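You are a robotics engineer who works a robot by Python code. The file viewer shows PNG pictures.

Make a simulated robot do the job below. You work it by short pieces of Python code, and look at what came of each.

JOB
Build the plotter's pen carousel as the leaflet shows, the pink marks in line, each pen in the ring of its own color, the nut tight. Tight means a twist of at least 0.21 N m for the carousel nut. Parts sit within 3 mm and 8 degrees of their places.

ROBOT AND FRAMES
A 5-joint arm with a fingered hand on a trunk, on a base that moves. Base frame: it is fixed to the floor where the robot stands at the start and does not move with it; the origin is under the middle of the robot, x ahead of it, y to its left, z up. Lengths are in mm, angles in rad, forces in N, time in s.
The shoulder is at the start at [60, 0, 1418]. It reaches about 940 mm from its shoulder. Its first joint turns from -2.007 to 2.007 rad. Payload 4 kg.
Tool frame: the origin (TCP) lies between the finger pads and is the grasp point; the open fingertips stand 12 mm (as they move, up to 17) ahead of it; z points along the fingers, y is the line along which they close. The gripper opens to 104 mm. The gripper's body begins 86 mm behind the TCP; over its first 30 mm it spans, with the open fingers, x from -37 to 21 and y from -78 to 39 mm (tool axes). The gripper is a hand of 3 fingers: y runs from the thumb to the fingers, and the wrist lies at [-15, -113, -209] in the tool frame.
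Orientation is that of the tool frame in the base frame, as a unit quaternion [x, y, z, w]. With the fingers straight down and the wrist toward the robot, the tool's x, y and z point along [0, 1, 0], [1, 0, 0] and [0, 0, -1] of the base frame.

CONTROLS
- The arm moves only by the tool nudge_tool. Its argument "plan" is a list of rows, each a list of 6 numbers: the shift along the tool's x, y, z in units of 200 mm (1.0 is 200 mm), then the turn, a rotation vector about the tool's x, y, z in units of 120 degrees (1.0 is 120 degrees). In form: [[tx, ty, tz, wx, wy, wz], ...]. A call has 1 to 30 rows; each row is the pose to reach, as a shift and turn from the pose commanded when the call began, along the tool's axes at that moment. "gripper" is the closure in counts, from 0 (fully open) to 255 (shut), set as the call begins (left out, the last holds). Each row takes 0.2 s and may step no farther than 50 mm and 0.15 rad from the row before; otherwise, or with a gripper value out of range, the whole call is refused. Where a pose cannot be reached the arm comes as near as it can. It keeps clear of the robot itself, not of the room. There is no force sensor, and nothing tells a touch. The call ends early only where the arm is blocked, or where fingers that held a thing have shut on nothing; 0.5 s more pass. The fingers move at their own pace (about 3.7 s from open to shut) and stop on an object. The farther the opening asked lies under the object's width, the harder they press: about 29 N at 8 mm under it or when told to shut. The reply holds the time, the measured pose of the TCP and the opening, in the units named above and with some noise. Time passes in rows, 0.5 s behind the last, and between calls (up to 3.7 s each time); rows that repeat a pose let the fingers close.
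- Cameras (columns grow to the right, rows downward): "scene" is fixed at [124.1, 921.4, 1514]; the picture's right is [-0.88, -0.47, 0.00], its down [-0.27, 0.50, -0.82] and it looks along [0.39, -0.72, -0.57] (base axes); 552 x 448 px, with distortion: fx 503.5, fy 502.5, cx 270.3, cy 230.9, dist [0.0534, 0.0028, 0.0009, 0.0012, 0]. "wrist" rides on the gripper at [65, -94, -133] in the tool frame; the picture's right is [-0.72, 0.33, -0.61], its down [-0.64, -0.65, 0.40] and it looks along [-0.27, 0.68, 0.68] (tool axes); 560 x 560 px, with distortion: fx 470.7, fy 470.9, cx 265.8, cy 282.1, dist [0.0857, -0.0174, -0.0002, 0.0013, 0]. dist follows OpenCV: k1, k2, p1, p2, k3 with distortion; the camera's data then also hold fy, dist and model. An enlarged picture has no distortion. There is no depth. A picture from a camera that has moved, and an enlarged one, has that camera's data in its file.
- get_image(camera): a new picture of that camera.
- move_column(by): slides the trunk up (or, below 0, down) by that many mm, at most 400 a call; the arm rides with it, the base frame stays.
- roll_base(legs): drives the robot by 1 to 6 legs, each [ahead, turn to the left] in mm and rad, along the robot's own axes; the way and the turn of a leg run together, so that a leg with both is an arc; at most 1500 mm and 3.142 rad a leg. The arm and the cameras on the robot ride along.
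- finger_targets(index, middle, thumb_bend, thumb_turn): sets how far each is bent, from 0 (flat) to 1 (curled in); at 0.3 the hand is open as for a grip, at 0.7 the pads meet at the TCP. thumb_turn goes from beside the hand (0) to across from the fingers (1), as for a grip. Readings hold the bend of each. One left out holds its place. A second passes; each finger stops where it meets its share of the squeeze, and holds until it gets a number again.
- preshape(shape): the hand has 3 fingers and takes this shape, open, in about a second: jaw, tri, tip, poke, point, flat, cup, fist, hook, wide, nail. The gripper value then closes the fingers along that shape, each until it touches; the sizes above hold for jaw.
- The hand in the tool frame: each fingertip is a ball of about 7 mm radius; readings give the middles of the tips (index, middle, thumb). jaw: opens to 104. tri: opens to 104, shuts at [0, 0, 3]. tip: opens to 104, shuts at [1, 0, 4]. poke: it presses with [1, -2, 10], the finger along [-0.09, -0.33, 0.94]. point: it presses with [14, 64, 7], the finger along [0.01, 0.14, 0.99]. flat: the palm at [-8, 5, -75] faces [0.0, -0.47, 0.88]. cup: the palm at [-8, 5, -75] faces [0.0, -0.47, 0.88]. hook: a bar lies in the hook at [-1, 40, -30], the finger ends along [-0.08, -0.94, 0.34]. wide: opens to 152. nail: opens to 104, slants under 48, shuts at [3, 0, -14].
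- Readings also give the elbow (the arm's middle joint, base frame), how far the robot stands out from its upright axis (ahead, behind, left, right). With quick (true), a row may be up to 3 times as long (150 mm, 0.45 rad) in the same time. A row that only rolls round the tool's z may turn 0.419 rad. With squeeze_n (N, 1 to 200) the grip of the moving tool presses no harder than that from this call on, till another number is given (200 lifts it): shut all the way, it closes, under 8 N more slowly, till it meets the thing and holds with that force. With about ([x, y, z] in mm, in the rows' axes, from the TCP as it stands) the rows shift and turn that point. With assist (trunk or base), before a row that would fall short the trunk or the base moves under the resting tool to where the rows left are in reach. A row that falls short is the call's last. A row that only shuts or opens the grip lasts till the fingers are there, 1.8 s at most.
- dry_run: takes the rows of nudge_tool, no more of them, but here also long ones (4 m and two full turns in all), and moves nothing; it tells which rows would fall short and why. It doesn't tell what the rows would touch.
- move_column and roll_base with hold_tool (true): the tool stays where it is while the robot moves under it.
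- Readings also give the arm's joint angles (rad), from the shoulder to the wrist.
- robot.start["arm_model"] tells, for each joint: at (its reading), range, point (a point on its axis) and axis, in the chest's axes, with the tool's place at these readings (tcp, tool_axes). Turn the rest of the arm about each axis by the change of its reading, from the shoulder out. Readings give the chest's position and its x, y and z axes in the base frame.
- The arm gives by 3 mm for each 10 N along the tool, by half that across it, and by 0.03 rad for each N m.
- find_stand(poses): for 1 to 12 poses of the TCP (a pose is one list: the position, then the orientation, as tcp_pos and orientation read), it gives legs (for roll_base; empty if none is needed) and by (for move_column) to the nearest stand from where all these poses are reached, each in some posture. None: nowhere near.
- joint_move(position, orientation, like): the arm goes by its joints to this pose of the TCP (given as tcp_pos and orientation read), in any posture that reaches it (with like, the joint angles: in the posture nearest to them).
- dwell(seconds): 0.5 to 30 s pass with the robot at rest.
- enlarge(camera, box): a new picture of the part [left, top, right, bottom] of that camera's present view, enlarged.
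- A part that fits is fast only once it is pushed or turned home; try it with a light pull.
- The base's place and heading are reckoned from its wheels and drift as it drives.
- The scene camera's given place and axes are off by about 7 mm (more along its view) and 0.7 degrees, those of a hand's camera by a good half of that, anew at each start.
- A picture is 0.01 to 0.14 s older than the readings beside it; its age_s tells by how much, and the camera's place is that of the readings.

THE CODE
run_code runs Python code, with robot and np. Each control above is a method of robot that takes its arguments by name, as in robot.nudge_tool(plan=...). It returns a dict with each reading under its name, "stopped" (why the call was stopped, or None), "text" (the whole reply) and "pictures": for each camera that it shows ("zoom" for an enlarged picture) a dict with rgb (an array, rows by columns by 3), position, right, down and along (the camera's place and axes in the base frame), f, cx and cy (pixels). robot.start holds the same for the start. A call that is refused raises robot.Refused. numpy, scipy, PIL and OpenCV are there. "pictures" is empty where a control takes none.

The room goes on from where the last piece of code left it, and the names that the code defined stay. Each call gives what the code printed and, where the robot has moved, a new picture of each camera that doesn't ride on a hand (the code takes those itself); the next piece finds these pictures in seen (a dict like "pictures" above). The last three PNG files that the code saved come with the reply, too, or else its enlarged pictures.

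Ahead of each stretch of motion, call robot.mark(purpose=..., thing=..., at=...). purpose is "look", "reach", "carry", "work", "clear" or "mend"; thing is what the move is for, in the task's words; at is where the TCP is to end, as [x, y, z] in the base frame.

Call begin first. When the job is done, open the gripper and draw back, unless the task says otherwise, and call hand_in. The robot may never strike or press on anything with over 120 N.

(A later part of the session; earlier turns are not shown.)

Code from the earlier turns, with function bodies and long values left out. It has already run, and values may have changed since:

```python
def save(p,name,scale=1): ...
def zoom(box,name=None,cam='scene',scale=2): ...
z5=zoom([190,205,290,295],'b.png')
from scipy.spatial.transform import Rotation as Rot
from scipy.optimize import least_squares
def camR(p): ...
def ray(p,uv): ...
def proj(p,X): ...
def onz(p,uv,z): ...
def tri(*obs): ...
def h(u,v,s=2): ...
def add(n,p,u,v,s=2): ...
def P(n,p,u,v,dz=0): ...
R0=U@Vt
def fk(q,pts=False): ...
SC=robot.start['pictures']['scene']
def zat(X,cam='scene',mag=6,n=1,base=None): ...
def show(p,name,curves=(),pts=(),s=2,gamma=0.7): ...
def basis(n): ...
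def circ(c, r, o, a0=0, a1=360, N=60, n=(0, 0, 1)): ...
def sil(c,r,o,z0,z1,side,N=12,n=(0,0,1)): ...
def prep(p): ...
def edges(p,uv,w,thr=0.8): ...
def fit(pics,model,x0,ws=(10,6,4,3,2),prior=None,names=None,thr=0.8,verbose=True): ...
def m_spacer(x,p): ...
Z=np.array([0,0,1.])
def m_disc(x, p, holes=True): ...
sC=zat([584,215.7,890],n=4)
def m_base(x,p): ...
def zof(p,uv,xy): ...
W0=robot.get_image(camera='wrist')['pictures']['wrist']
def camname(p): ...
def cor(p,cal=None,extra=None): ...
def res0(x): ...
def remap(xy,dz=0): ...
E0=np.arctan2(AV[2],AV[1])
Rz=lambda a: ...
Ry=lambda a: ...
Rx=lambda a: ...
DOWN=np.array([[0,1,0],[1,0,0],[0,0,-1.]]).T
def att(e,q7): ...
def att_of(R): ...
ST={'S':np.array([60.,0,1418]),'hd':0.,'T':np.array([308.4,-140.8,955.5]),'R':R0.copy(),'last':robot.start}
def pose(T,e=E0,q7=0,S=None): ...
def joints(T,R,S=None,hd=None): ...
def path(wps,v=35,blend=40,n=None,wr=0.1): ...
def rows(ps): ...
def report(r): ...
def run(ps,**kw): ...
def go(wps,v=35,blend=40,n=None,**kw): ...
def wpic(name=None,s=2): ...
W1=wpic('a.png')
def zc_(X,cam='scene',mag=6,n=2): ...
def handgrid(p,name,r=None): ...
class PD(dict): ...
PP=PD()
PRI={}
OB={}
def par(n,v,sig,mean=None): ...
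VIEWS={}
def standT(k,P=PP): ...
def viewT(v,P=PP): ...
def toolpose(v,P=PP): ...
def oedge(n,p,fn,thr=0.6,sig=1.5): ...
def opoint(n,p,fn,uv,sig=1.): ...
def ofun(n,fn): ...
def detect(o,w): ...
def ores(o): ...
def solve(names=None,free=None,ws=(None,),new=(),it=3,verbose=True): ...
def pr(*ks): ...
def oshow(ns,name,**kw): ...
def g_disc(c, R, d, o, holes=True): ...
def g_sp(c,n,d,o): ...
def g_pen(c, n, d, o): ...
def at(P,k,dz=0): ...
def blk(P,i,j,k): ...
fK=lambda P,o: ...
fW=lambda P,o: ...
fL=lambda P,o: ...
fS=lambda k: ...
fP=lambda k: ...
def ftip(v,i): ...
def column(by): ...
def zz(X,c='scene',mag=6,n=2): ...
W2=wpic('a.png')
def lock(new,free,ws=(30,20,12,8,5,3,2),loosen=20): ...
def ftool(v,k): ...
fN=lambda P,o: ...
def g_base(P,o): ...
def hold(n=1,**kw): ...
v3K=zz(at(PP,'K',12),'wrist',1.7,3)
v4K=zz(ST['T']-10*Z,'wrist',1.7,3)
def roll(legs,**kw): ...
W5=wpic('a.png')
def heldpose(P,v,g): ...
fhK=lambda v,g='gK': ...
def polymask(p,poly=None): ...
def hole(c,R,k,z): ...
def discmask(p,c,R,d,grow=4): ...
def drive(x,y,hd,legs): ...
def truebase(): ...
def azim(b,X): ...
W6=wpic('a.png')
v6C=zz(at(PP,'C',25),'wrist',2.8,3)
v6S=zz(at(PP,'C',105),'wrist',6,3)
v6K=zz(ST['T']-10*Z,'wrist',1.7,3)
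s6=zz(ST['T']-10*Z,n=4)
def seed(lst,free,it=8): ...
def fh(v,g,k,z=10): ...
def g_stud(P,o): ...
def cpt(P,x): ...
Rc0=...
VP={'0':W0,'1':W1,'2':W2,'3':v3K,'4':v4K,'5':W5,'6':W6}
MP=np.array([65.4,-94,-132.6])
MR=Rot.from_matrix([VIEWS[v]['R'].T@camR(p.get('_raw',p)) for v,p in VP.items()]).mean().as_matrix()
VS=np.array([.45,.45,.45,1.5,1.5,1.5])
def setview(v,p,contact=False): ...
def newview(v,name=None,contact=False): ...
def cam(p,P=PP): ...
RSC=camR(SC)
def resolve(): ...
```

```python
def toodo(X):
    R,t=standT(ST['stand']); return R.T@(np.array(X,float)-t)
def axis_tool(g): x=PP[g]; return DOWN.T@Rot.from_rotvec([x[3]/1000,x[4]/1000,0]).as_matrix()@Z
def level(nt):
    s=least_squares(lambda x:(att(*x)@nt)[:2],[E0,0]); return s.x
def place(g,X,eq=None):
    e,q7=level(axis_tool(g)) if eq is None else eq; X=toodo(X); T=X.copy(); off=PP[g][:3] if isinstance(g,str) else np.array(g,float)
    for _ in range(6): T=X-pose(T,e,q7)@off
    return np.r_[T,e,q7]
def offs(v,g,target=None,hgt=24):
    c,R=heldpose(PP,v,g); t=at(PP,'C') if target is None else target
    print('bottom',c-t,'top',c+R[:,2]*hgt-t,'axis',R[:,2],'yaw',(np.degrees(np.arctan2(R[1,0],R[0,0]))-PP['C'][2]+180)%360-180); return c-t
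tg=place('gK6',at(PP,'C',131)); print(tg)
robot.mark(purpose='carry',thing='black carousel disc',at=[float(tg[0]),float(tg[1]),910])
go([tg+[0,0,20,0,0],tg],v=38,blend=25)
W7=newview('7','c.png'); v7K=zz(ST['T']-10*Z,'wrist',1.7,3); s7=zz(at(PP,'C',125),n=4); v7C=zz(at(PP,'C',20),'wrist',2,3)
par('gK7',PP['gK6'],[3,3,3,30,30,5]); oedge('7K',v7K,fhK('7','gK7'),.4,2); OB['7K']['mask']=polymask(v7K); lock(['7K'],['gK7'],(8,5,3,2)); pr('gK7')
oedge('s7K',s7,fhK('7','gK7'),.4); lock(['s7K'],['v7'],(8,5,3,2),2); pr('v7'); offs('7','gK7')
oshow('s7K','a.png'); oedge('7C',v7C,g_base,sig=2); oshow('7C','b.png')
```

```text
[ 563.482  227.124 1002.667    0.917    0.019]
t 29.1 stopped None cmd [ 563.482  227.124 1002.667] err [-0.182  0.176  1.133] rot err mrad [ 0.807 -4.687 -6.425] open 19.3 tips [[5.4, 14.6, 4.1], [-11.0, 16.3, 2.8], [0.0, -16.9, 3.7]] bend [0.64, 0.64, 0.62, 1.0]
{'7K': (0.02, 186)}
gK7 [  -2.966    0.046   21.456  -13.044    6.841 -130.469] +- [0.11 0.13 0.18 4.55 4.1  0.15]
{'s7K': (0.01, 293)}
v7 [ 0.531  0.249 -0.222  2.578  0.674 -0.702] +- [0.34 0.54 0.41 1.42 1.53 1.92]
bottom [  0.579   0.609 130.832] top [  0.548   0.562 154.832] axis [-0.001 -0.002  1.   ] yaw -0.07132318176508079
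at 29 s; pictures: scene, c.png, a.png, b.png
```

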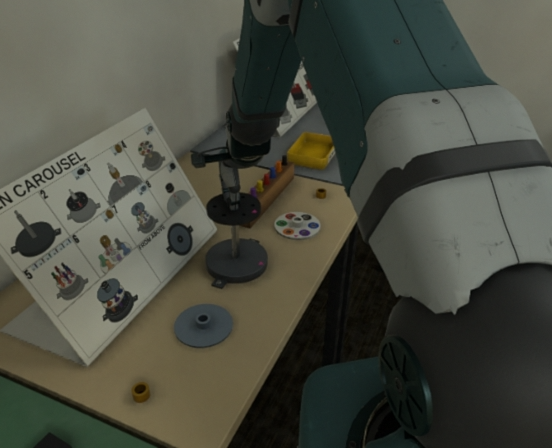

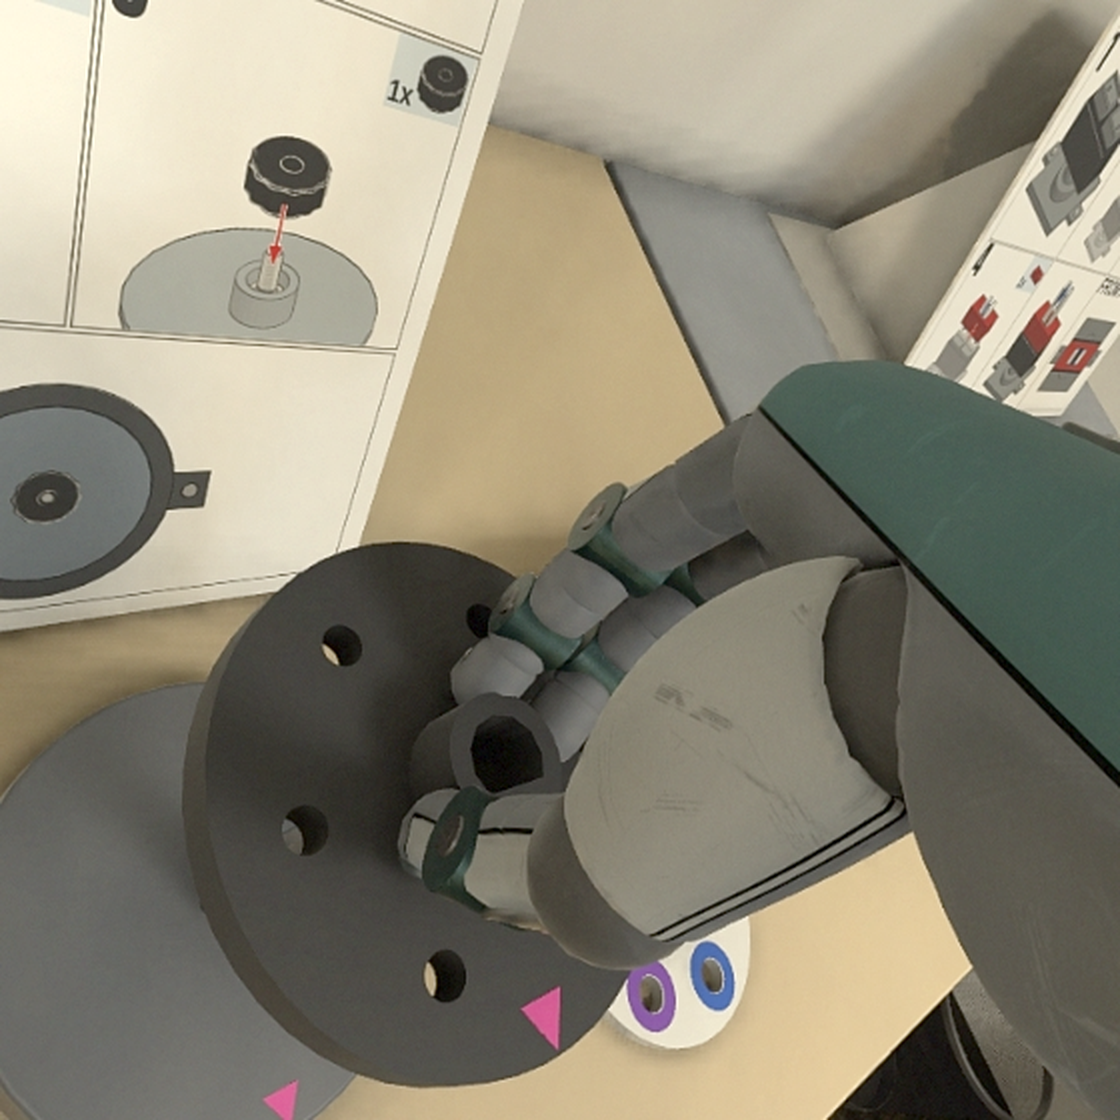

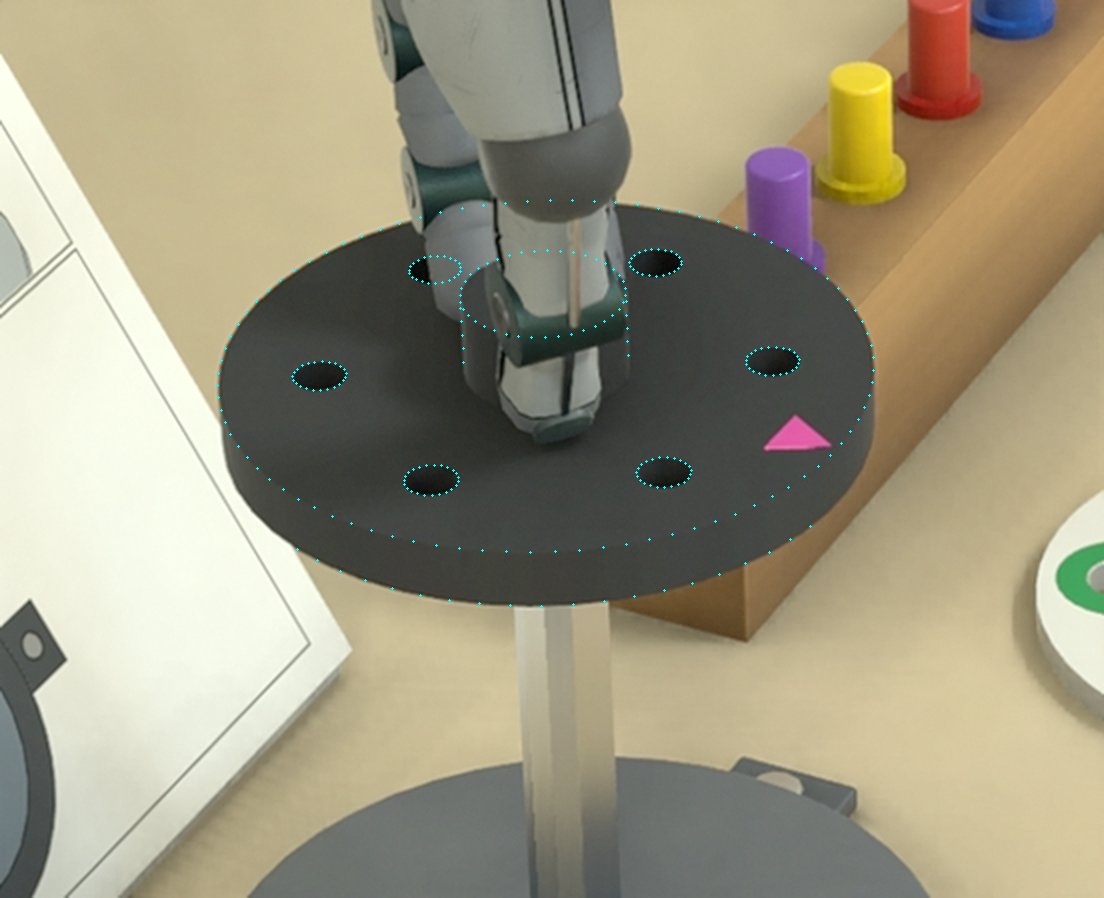

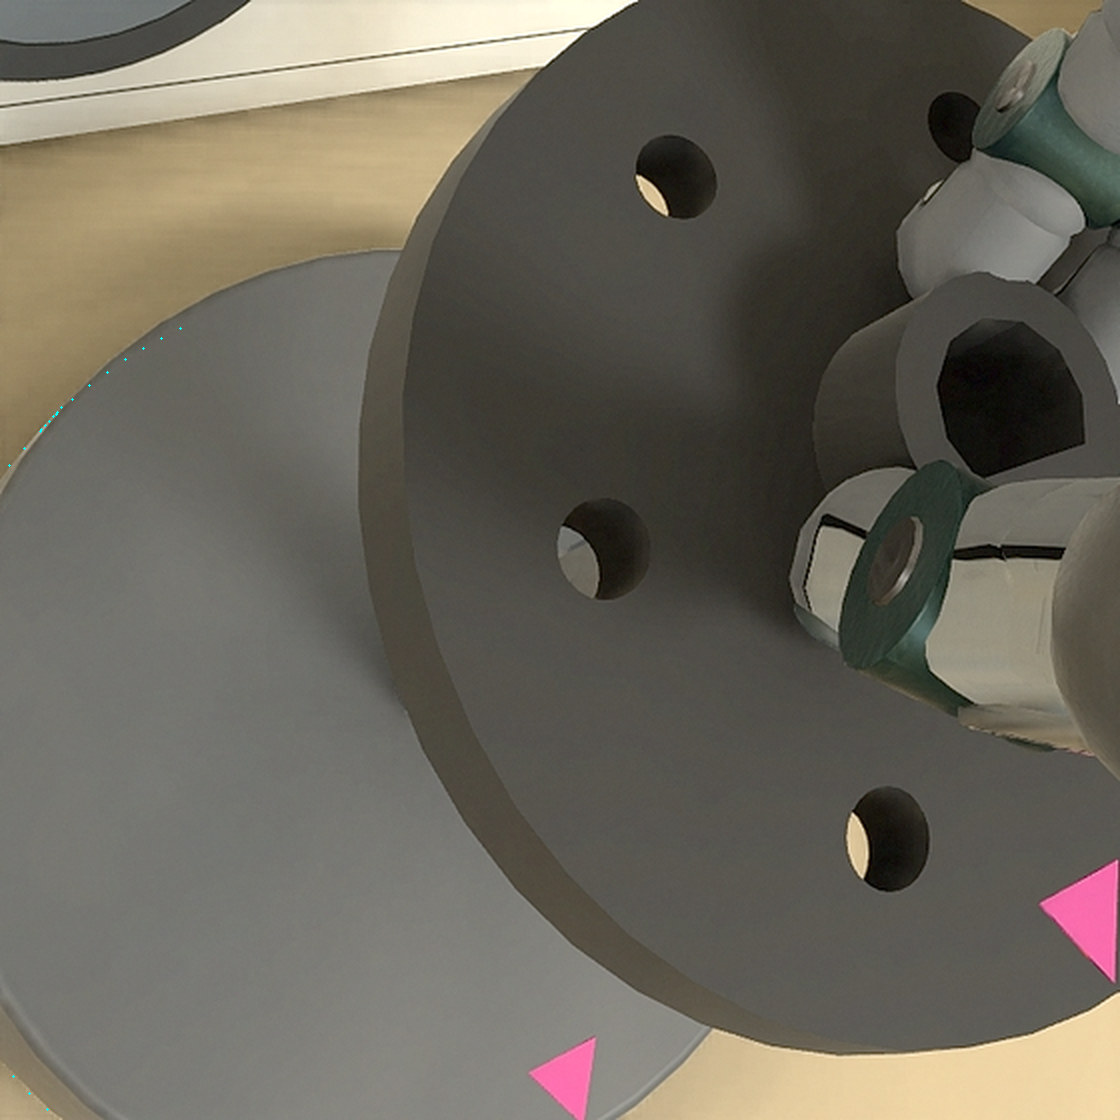

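```python
OB.pop('7C')
opoint('7cm2',v7C,OB['cm2']['fn'],h(597,1035),1);opoint('7cm3',v7C,OB['cm3']['fn'],h(528,1075),1)
v7W=zz(at(PP,'W',6),'wrist',4,2); oedge('7W',v7W,fW,sig=2); OB['7W']['mask']=polymask(v7W)&discmask(v7W,*heldpose(PP,'7','gK7'),PP['dK'])
lock(['7W','7cm2','7cm3','s7K','7K'],['v7','gK7'],(6,3,2),1); solve(); pr('v7','stand2','C'); d=offs('7','gK7')
e,q7,_=att_of(ST['R']); T=ST['T']-[d[0],d[1],0]
go([T-[0,0,14],T-[0,0,48]],v=9,blend=4)
W8=newview('8','c.png',contact=True); v8K=zz(ST['T']-10*Z,'wrist',1.7,3); s8=zz(at(PP,'C',90),n=4)
par('gK8',PP['gK7'],[3,3,3,30,30,5]); oedge('8K',v8K,fhK('8','gK8'),.4,2); OB['8K']['mask']=polymask(v8K); lock(['8K'],['gK8'],(8,5,3,2)); pr('gK8')
oedge('s8K',s8,fhK('8','gK8'),.4); lock(['s8K'],['v8'],(8,5,3,2),2); offs('8','gK8'); oshow('s8K','a.png')
```

```text
{'7W': (0.47, 63), '7cm2': (2.45, 2), '7cm3': (1.93, 2), 's7K': (0.23, 292), '7K': (0.24, 186)}
{}
v7 [-0.08   0.285  0.148  2.126 -0.513  0.552] +- [0.36 0.37 0.28 0.98 1.2  1.18]
stand2 [-3.306  5.966 15.174] +- [1.13 0.92 1.54]
C [ 565.077  238.331 -177.606] +- [0.61 0.76 0.31]
bottom [ -0.008   1.567 131.525] top [ -0.023   1.477 155.525] axis [-0.001 -0.004  1.   ] yaw -0.6245235121070323
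t 30.9 stopped None cmd [563.489 225.557 954.667] err [-0.389 -0.257  1.333] rot err mrad [-0.38  -7.231 -6.638] open 19.5 tips [[5.4, 14.6, 4.1], [-11.0, 16.3, 2.8], [0.0, -16.9, 3.7]] bend [0.64, 0.64, 0.62, 1.0]
{'8K': (0.03, 182)}
gK8 [  -2.414   -0.146   21.249   -2.453    0.301 -130.5  ] +- [0.12 0.14 0.18 4.63 4.11 0.15]
{'s8K': (0.24, 291)}
bottom [ 0.341 -0.927 84.35 ] top [ -0.016  -0.897 108.347] axis [-0.015  0.001  1.   ] yaw -0.7547042463490925
at 31 s; pictures: scene, c.png, a.png
```

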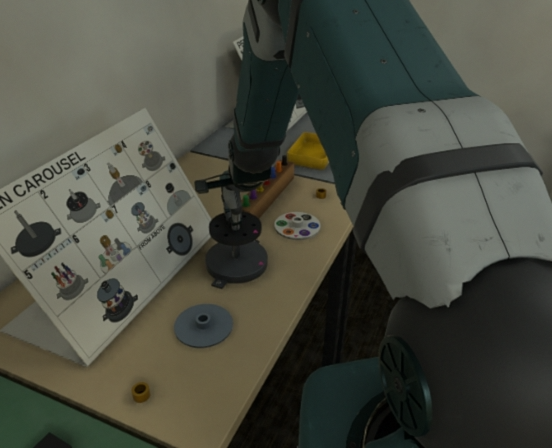

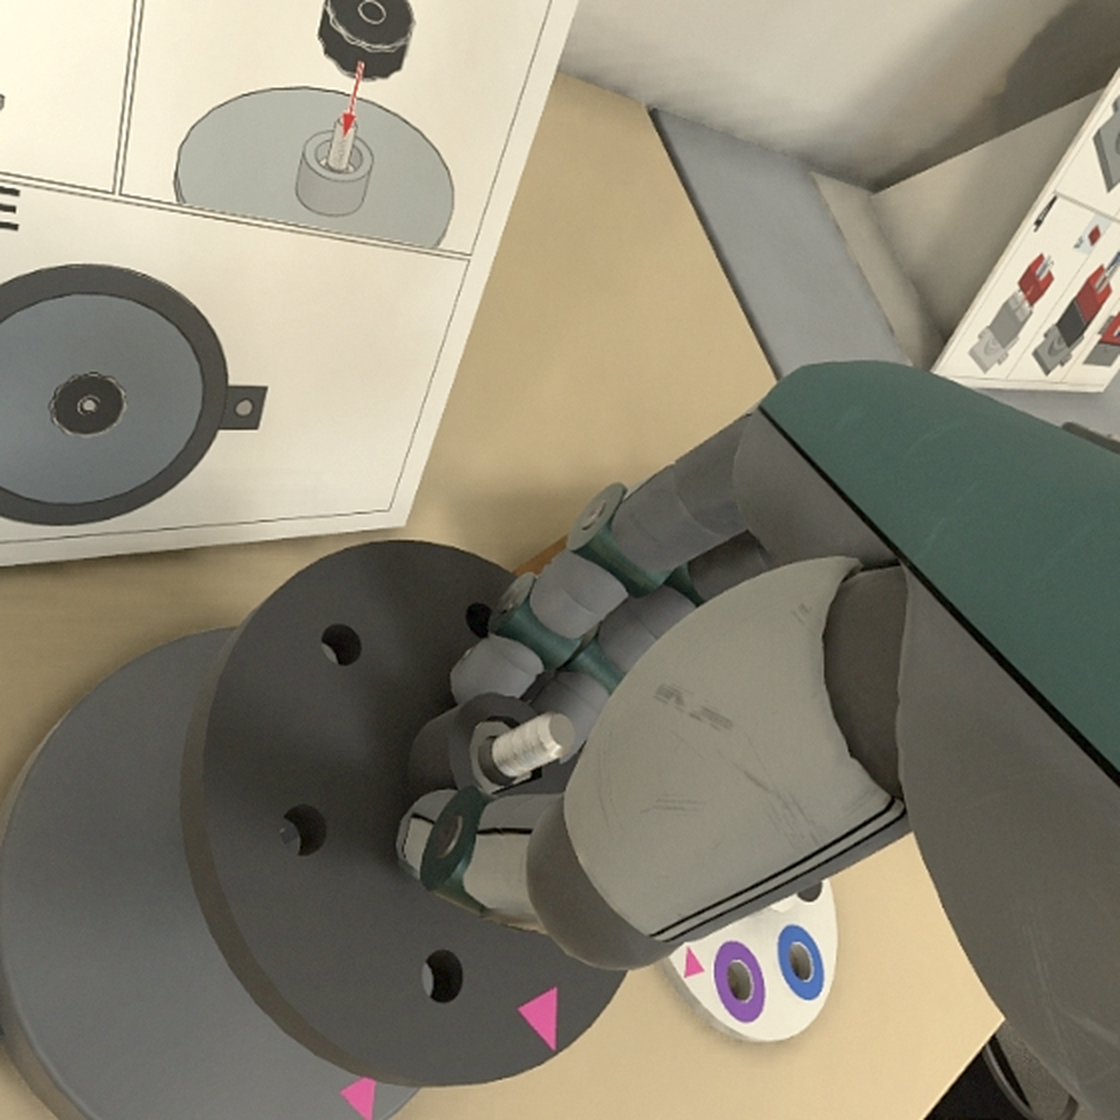

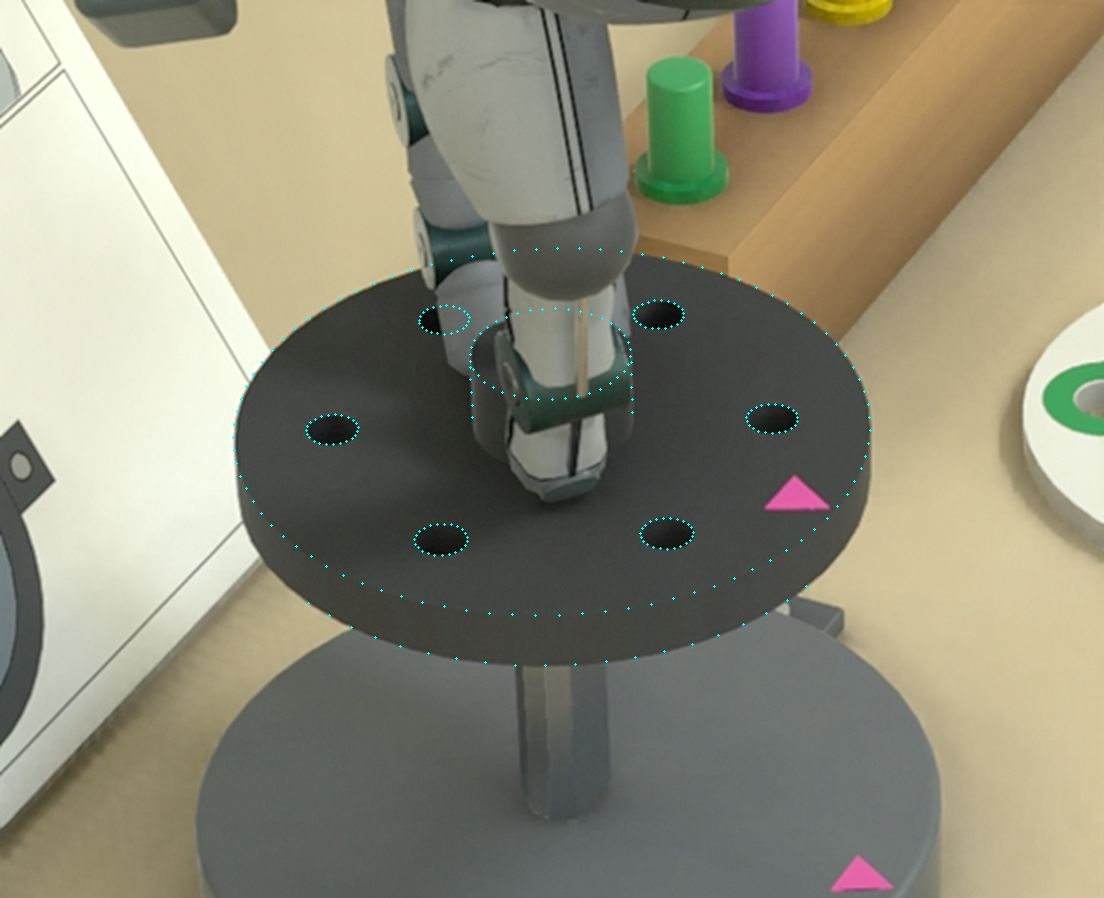

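```python
OB.pop('8K');OB.pop('s8K')
go([ST['T']+[0,0.6,-48]],v=12)
W9=newview('9','c.png',contact=True); v9K=zz(ST['T']-10*Z,'wrist',1.7,3); s9=zz(at(PP,'C',50),n=4)
oedge('9K',v9K,fhK('9','gK8'),.4,2); OB['9K']['mask']=polymask(v9K); lock(['9K'],['gK8'],(8,5,3,2)); pr('gK8')
oedge('s9K',s9,fhK('9','gK8'),.4); lock(['s9K'],['v9'],(8,5,3,2),2); offs('9','gK8'); oshow('s9K','a.png'); OB.pop('9K');OB.pop('s9K');
```

```text
t 32.6 stopped None cmd [563.489 226.157 906.667] err [ 0.811 -0.557  0.733] rot err mrad [-0.415 -7.19  -7.173] open 18.5 tips [[6.3, 15.2, 2.1], [-11.0, 16.3, 2.8], [-1.1, -16.7, 2.2]] bend [0.65, 0.64, 0.63, 1.0]
{'9K': (0.03, 185)}
gK8 [  -3.023   -0.154   21.407   -6.415   -5.984 -128.853] +- [0.12 0.14 0.18 4.66 4.19 0.15]
{'s9K': (0.24, 286)}
bottom [ 0.161 -1.03  35.718] top [-0.265 -0.858 59.713] axis [-0.018  0.007  1.   ] yaw 0.9026528871461039
at 33 s; pictures: scene, c.png, a.png
```

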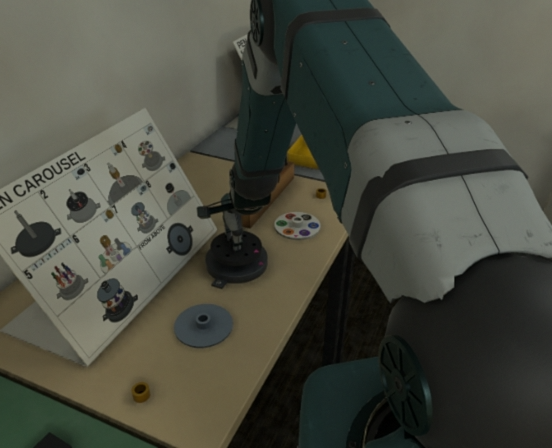

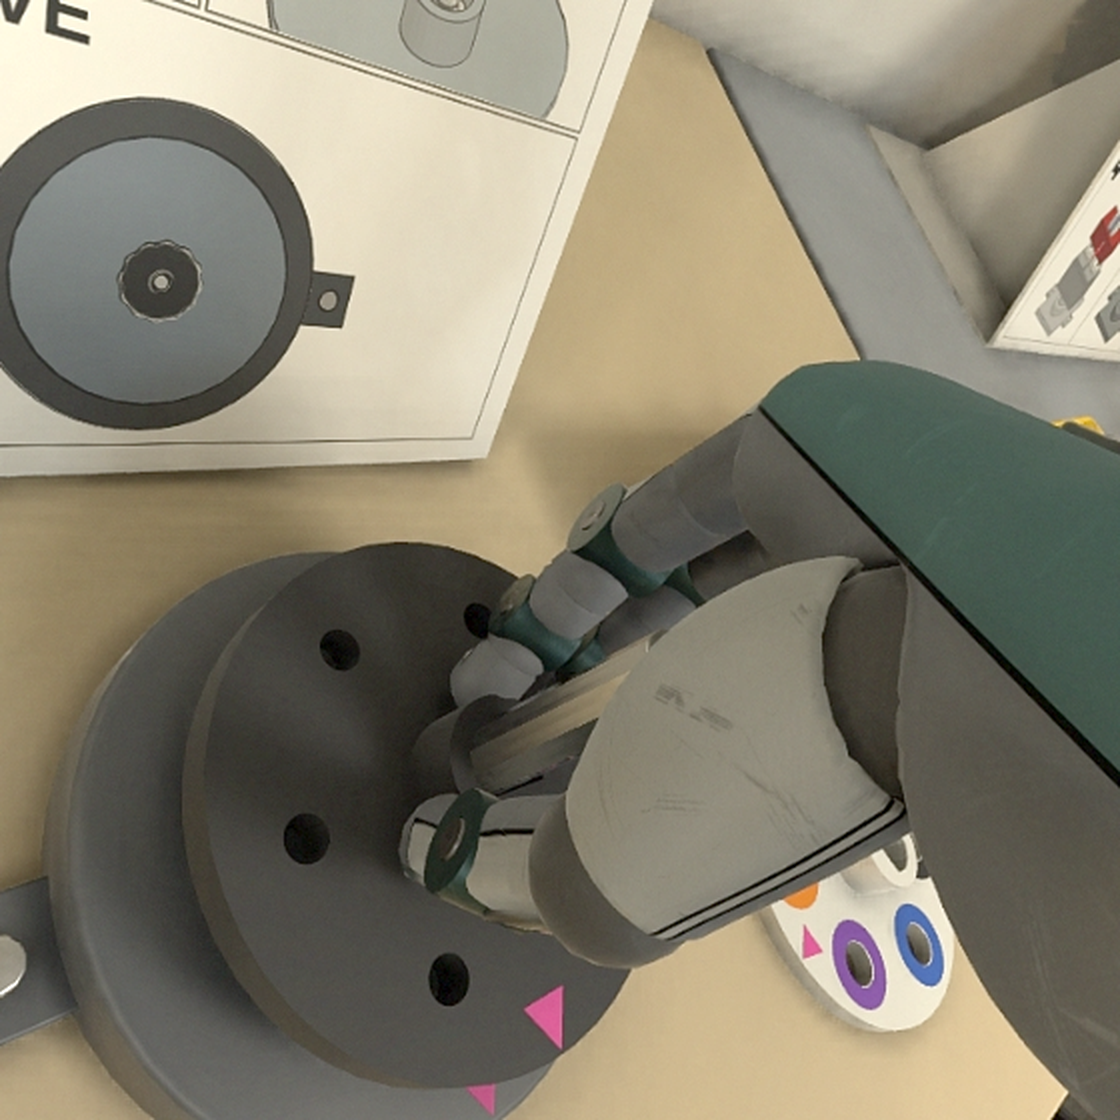

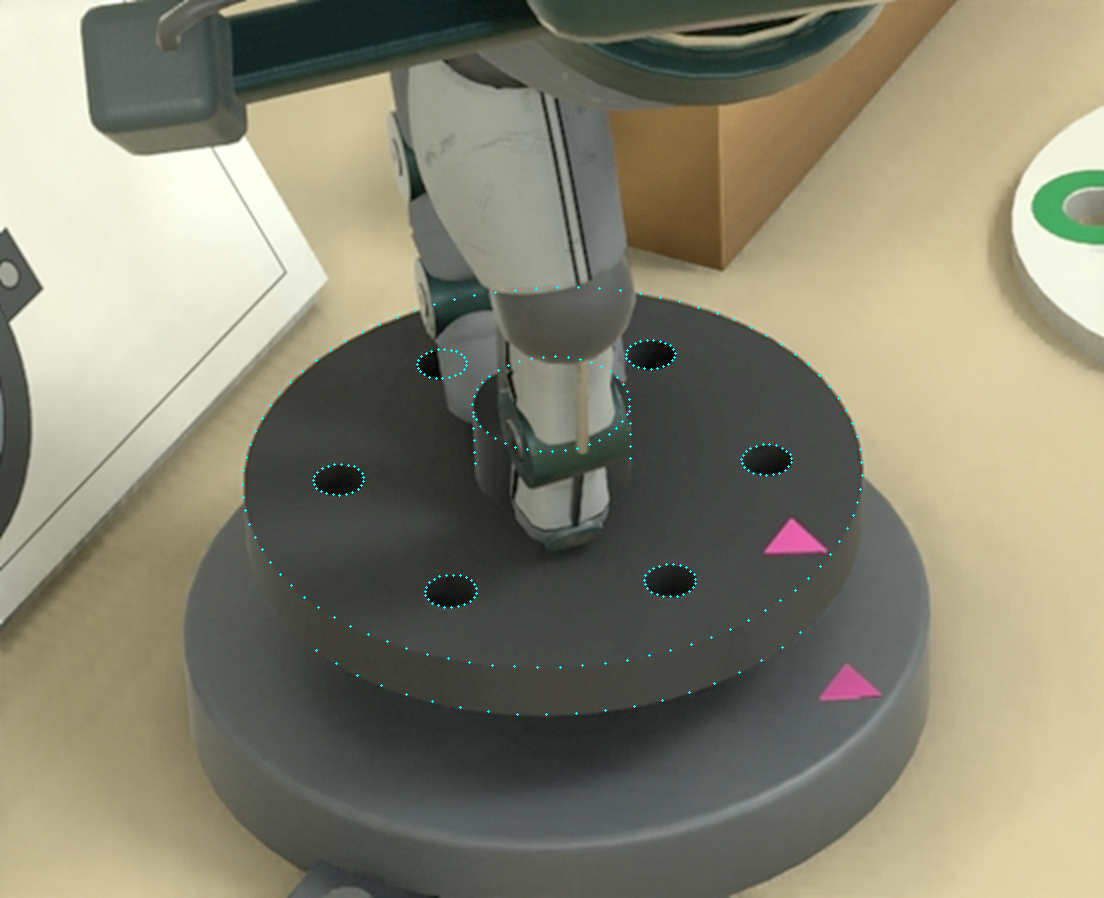

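```python
L3=lambda x:[float(v) for v in x[:3]]
robot.mark(purpose='clear',thing='black carousel disc',at=L3(ST['T']+[0,0,95]))
hold(1,gripper=135)
tg=place([-2.3,0,0],at(PP,'B',12.8),eq=(E0,0))
robot.mark(purpose='reach',thing='first spacer',at=L3(tg))
ps=path([ST['T']+[0,0,112],tg+[0,0,90,0,0],tg+[0,0,28,0,0]],v=42,blend=[28,60]); print(joints(*ps[-1]))
run(ps)
W10=newview('10','c.png'); v10=zz(at(PP,'B',10),'wrist',4,2); oedge('10B',v10,fS('B'),sig=3); lock(['10B'],['v10'],(24,14,8,5,3,2),3); pr('v10'); oshow('10B','b.png')
par('Kf',[0,0,20,0,0,-177],[3,3,10,30,30,10])
def onshaft(P,k): x=P[k]; return at(P,'C')+x[:3],Rot.from_rotvec([x[3]/1000,x[4]/1000,0]).as_matrix()@Rz(np.radians(x[5]))
s10=zz(at(PP,'C',50),n=4); oedge('sKf',s10,lambda P,o:g_disc(*onshaft(P,'Kf'),P['dK'],o),.4); lock(['sKf'],['Kf'],(8,5,3,2)); pr('Kf'); oshow('sKf','a.png')
T,R=toolpose('10'); print('spacer in tool',R.T@(at(PP,'B',12.8)-T))
```

```text
t 34.1 stopped None cmd [563.489 226.157 906.667] err [ 0.711 -1.657  1.733] rot err mrad [-0.415 -7.19  -7.173] open 48.6 tips [[5.9, 30.8, 4.4], [-10.5, 31.0, 4.2], [0.2, -33.4, 2.5]] bend [0.51, 0.51, 0.51, 1.0]
[ 1.028  0.982  0.     2.185  0.    -0.671  0.   ]
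t 37.3 stopped None cmd [529.99  571.56  890.818] err [ 0.41  -1.66   0.282] rot err mrad [ 0.     0.    -5.155] open 49.0 tips [[5.9, 30.8, 4.4], [-10.5, 31.0, 4.2], [0.2, -33.4, 2.5]] bend [0.51, 0.51, 0.51, 1.0]
{'10B': (0.26, 164)}
v10 [-0.065 -1.492 -0.798  0.044  0.67   0.02 ] +- [0.17 0.22 0.38 3.64 3.7  4.5 ]
{'sKf': (0.01, 301)}
Kf [  -0.184    0.098   18.451    1.013    1.452 -175.685] +- [0.63 0.98 0.89 2.13 2.15 0.15]
spacer in tool [-0.334 -1.115 27.225]
at 37 s; pictures: scene, c.png, b.png, a.png
```

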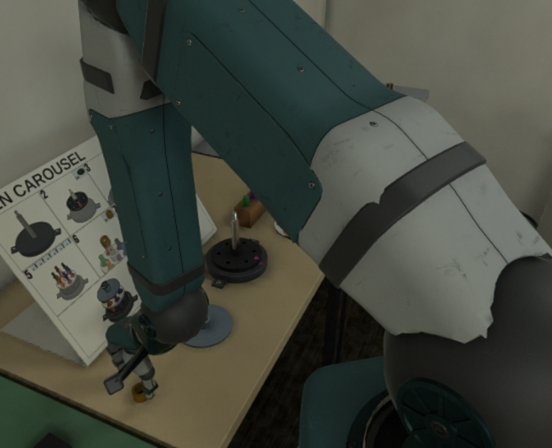

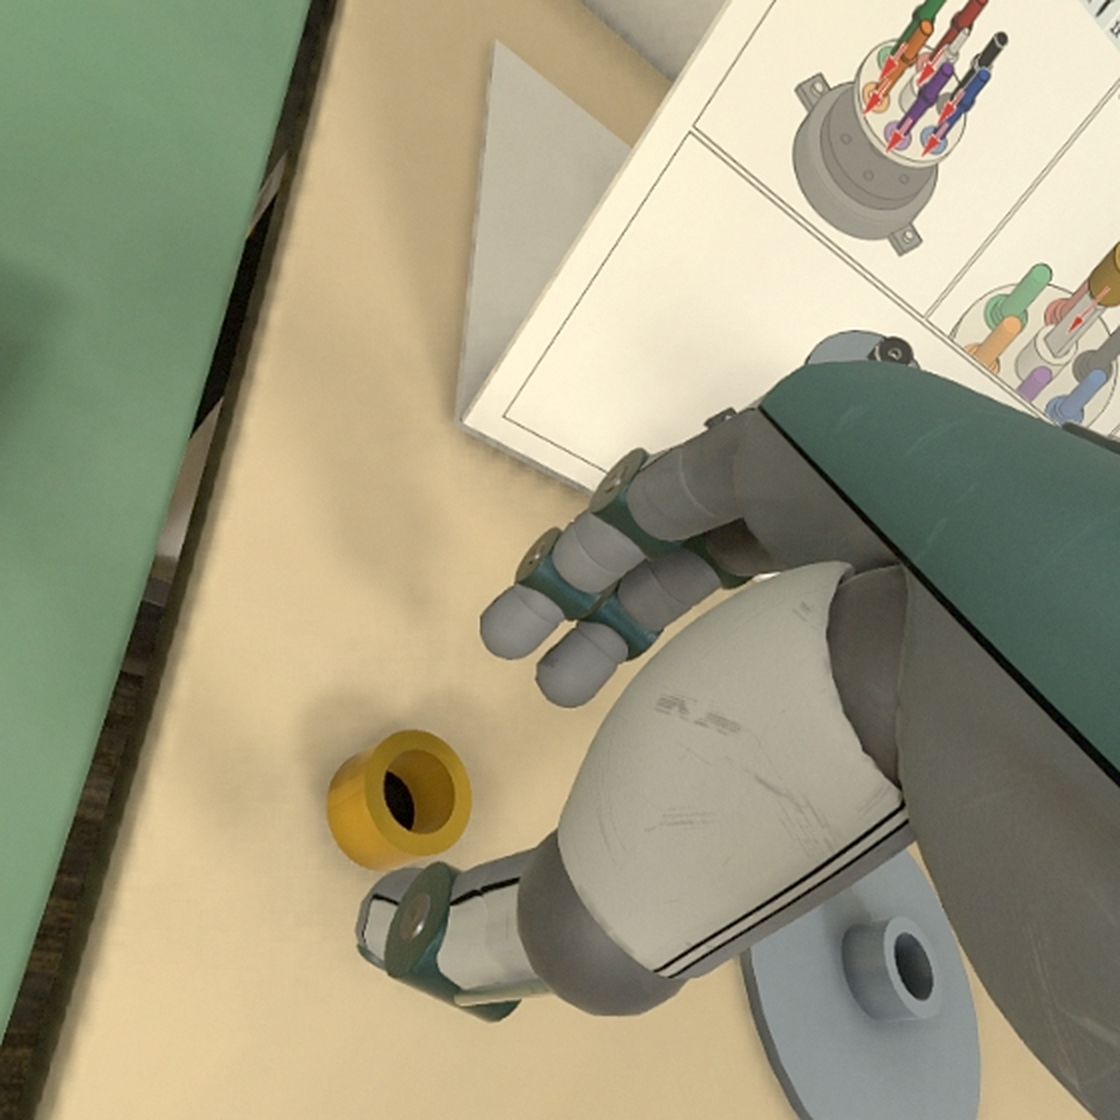

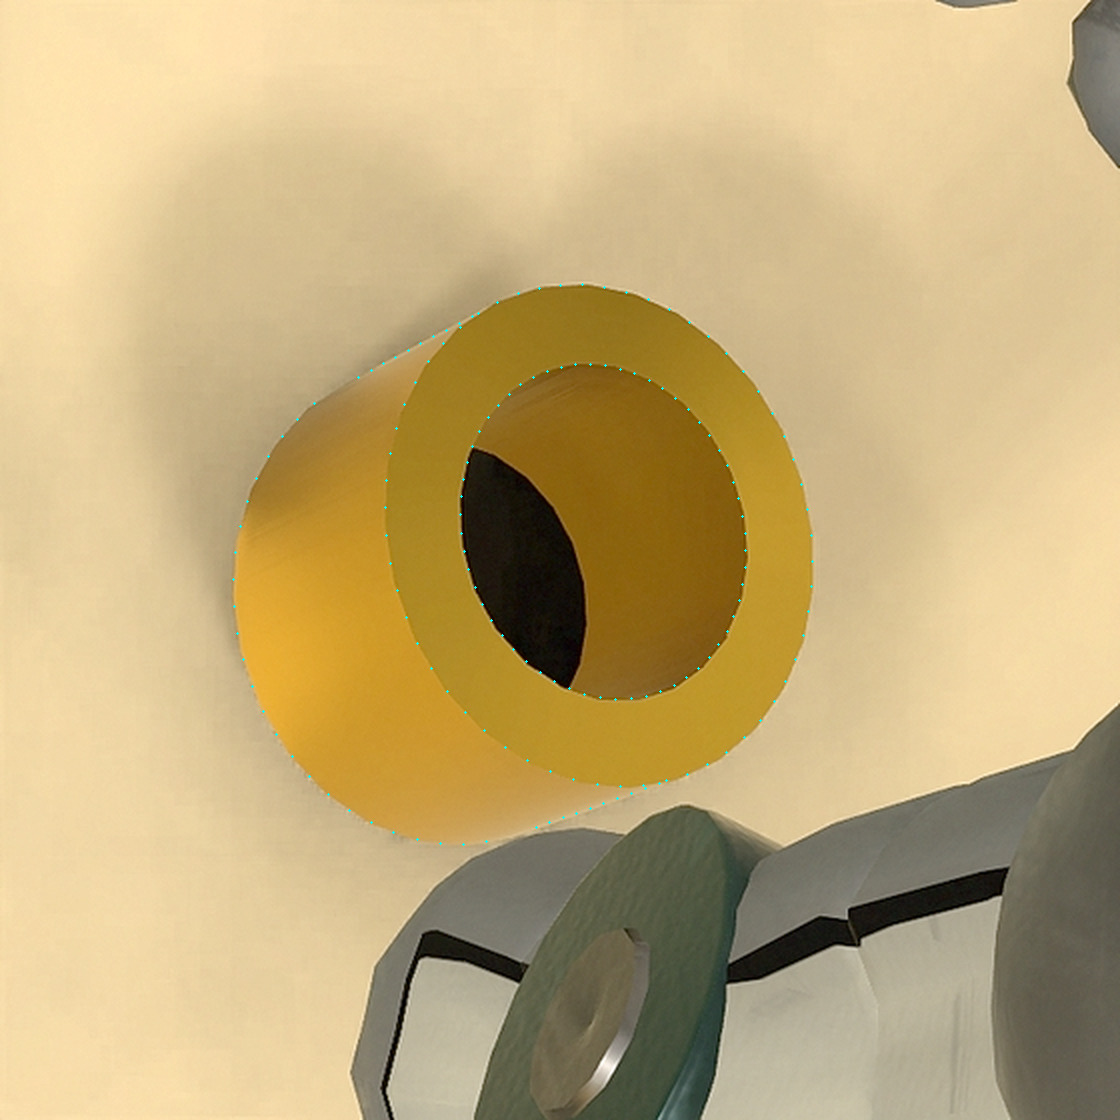

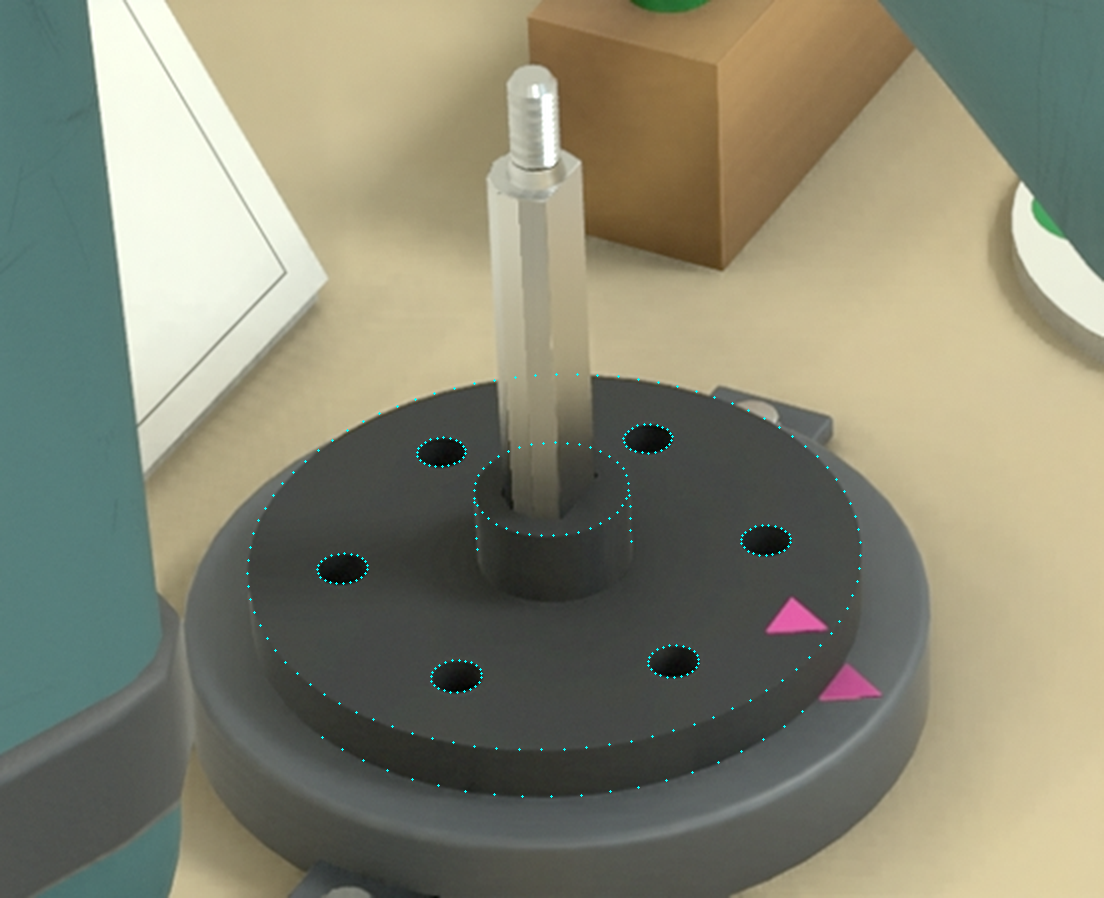

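```python
PRI['mk']=(np.array([61,53,5,18.2]),np.array([2,2,2,.5])); ofun('seat',lambda P:(P['Kf'][2]-P['mk'][3]+.15)/.2)
v10L=zz(at(PP,'L',10),'wrist',3.5,2); oedge('10L',v10L,fL,sig=2); OB['10L']['mask']=polymask(v10L); lock(['10L','10B'],['v10'],(6,3,2),3)
resolve(); pr('C','mk','Kf','stand2','v7','v10','wrist','zt'); offs('7','gK7')
T,R=toolpose('10'); d=R.T@(at(PP,'B',12.8)-T); print(d)
tg=ST['T']+ST['R']@(d+[2.6,0,0])
go([tg],v=18,gripper=160); hold(1,gripper=255,squeeze_n=15)
par('gB',[-2.6,0,12.8,0,0,0],[3,3,3,40,40,.01])
tg=place('gB',at(PP,'C',131))
robot.mark(purpose='carry',thing='first spacer',at=L3(tg-[0,0,87,0,0]))
go([ST['T']+[0,0,110],tg+[0,0,30,0,0],tg],v=42,blend=[70,28])
W11=newview('11','c.png'); v11=zz(toolpose('11')[0]-5*Z,'wrist',3,2); s11=zz(at(PP,'C',125),n=4)
fhS=lambda v,g:(lambda P,o:(lambda c,R:g_sp(c,R[:,2],P['dS'],o))(*heldpose(P,v,g)))
oedge('11B',v11,fhS('11','gB'),sig=3); OB['11B']['mask']=polymask(v11); lock(['11B'],['gB'],(20,12,8,5,3,2)); pr('gB'); oshow('11B','b.png')
oedge('s11B',s11,fhS('11','gB')); oshow('s11B','a.png'); offs('11','gB',hgt=16);
```

```text
{'10L': (0.24, 123), '10B': (0.33, 164)}
{}
{}
C [ 564.885  238.525 -176.688] +- [0.59 0.68 0.32]
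mk [61.653 52.443  5.345 18.306] +- [0.3  0.21 0.14 0.29]
Kf [  -0.045   -0.098   18.164    0.637    1.163 -175.699] +- [0.27 0.41 0.34 1.89 2.09 0.16]
stand2 [-3.339  5.524 14.87 ] +- [0.96 0.86 1.36]
v7 [ 0.21   0.315 -0.099  2.251 -0.776 -0.735] +- [0.35 0.34 0.27 0.94 1.18 1.14]
v10 [-0.258 -0.445  0.022 -1.103  0.25   0.475] +- [0.38 0.32 0.3  1.09 1.4  0.99]
wrist [ 3.418 -2.937 -7.791 -6.398  4.945  0.497] +- [0.42 0.43 0.67 1.02 0.87 1.  ]
zt [850.292] +- [0.55]
bottom [  0.28    1.127 131.094] top [  0.257   1.055 155.094] axis [-0.001 -0.003  1.   ] yaw -1.6088718649215252
[-0.398 -1.029 27.771]
t 38.4 stopped None cmd [529.742 573.977 863.047] err [ 2.158 -0.877  1.253] rot err mrad [ 2.738 -0.446 -5.613] open 35.8 tips [[6.2, 25.7, 4.1], [-10.9, 25.8, 3.1], [0.1, -26.8, 3.0]] bend [0.55, 0.55, 0.56, 1.0]
t 40.0 stopped None cmd [529.742 573.977 863.047] err [ 2.258 -0.977  1.453] rot err mrad [ 2.738 -0.446 -5.613] open 15.5 tips [[6.0, 11.9, 3.9], [-11.3, 16.1, 4.3], [0.8, -15.8, 3.0]] bend [0.66, 0.63, 0.63, 1.0]
t 43.3 stopped None cmd [563.648 227.244 994.092] err [-0.248 -0.644  1.108] rot err mrad [-1.864 -0.727 -2.971] open 15.6 tips [[6.0, 11.9, 3.9], [-12.4, 14.8, 4.1], [0.8, -15.8, 3.0]] bend [0.67, 0.63, 0.63, 1.0]
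{'11B': (0.81, 49)}
gB [ -3.518  -0.417  12.978 -28.153 -18.165   0.   ] +- [ 0.66  1.18  1.49 17.78 29.05  0.01]
bottom [ -1.328  -0.179 131.492] top [ -1.203   0.353 147.483] axis [0.008 0.033 0.999] yaw 130.08328060427368
at 43 s; pictures: scene, c.png, b.png, a.png
```

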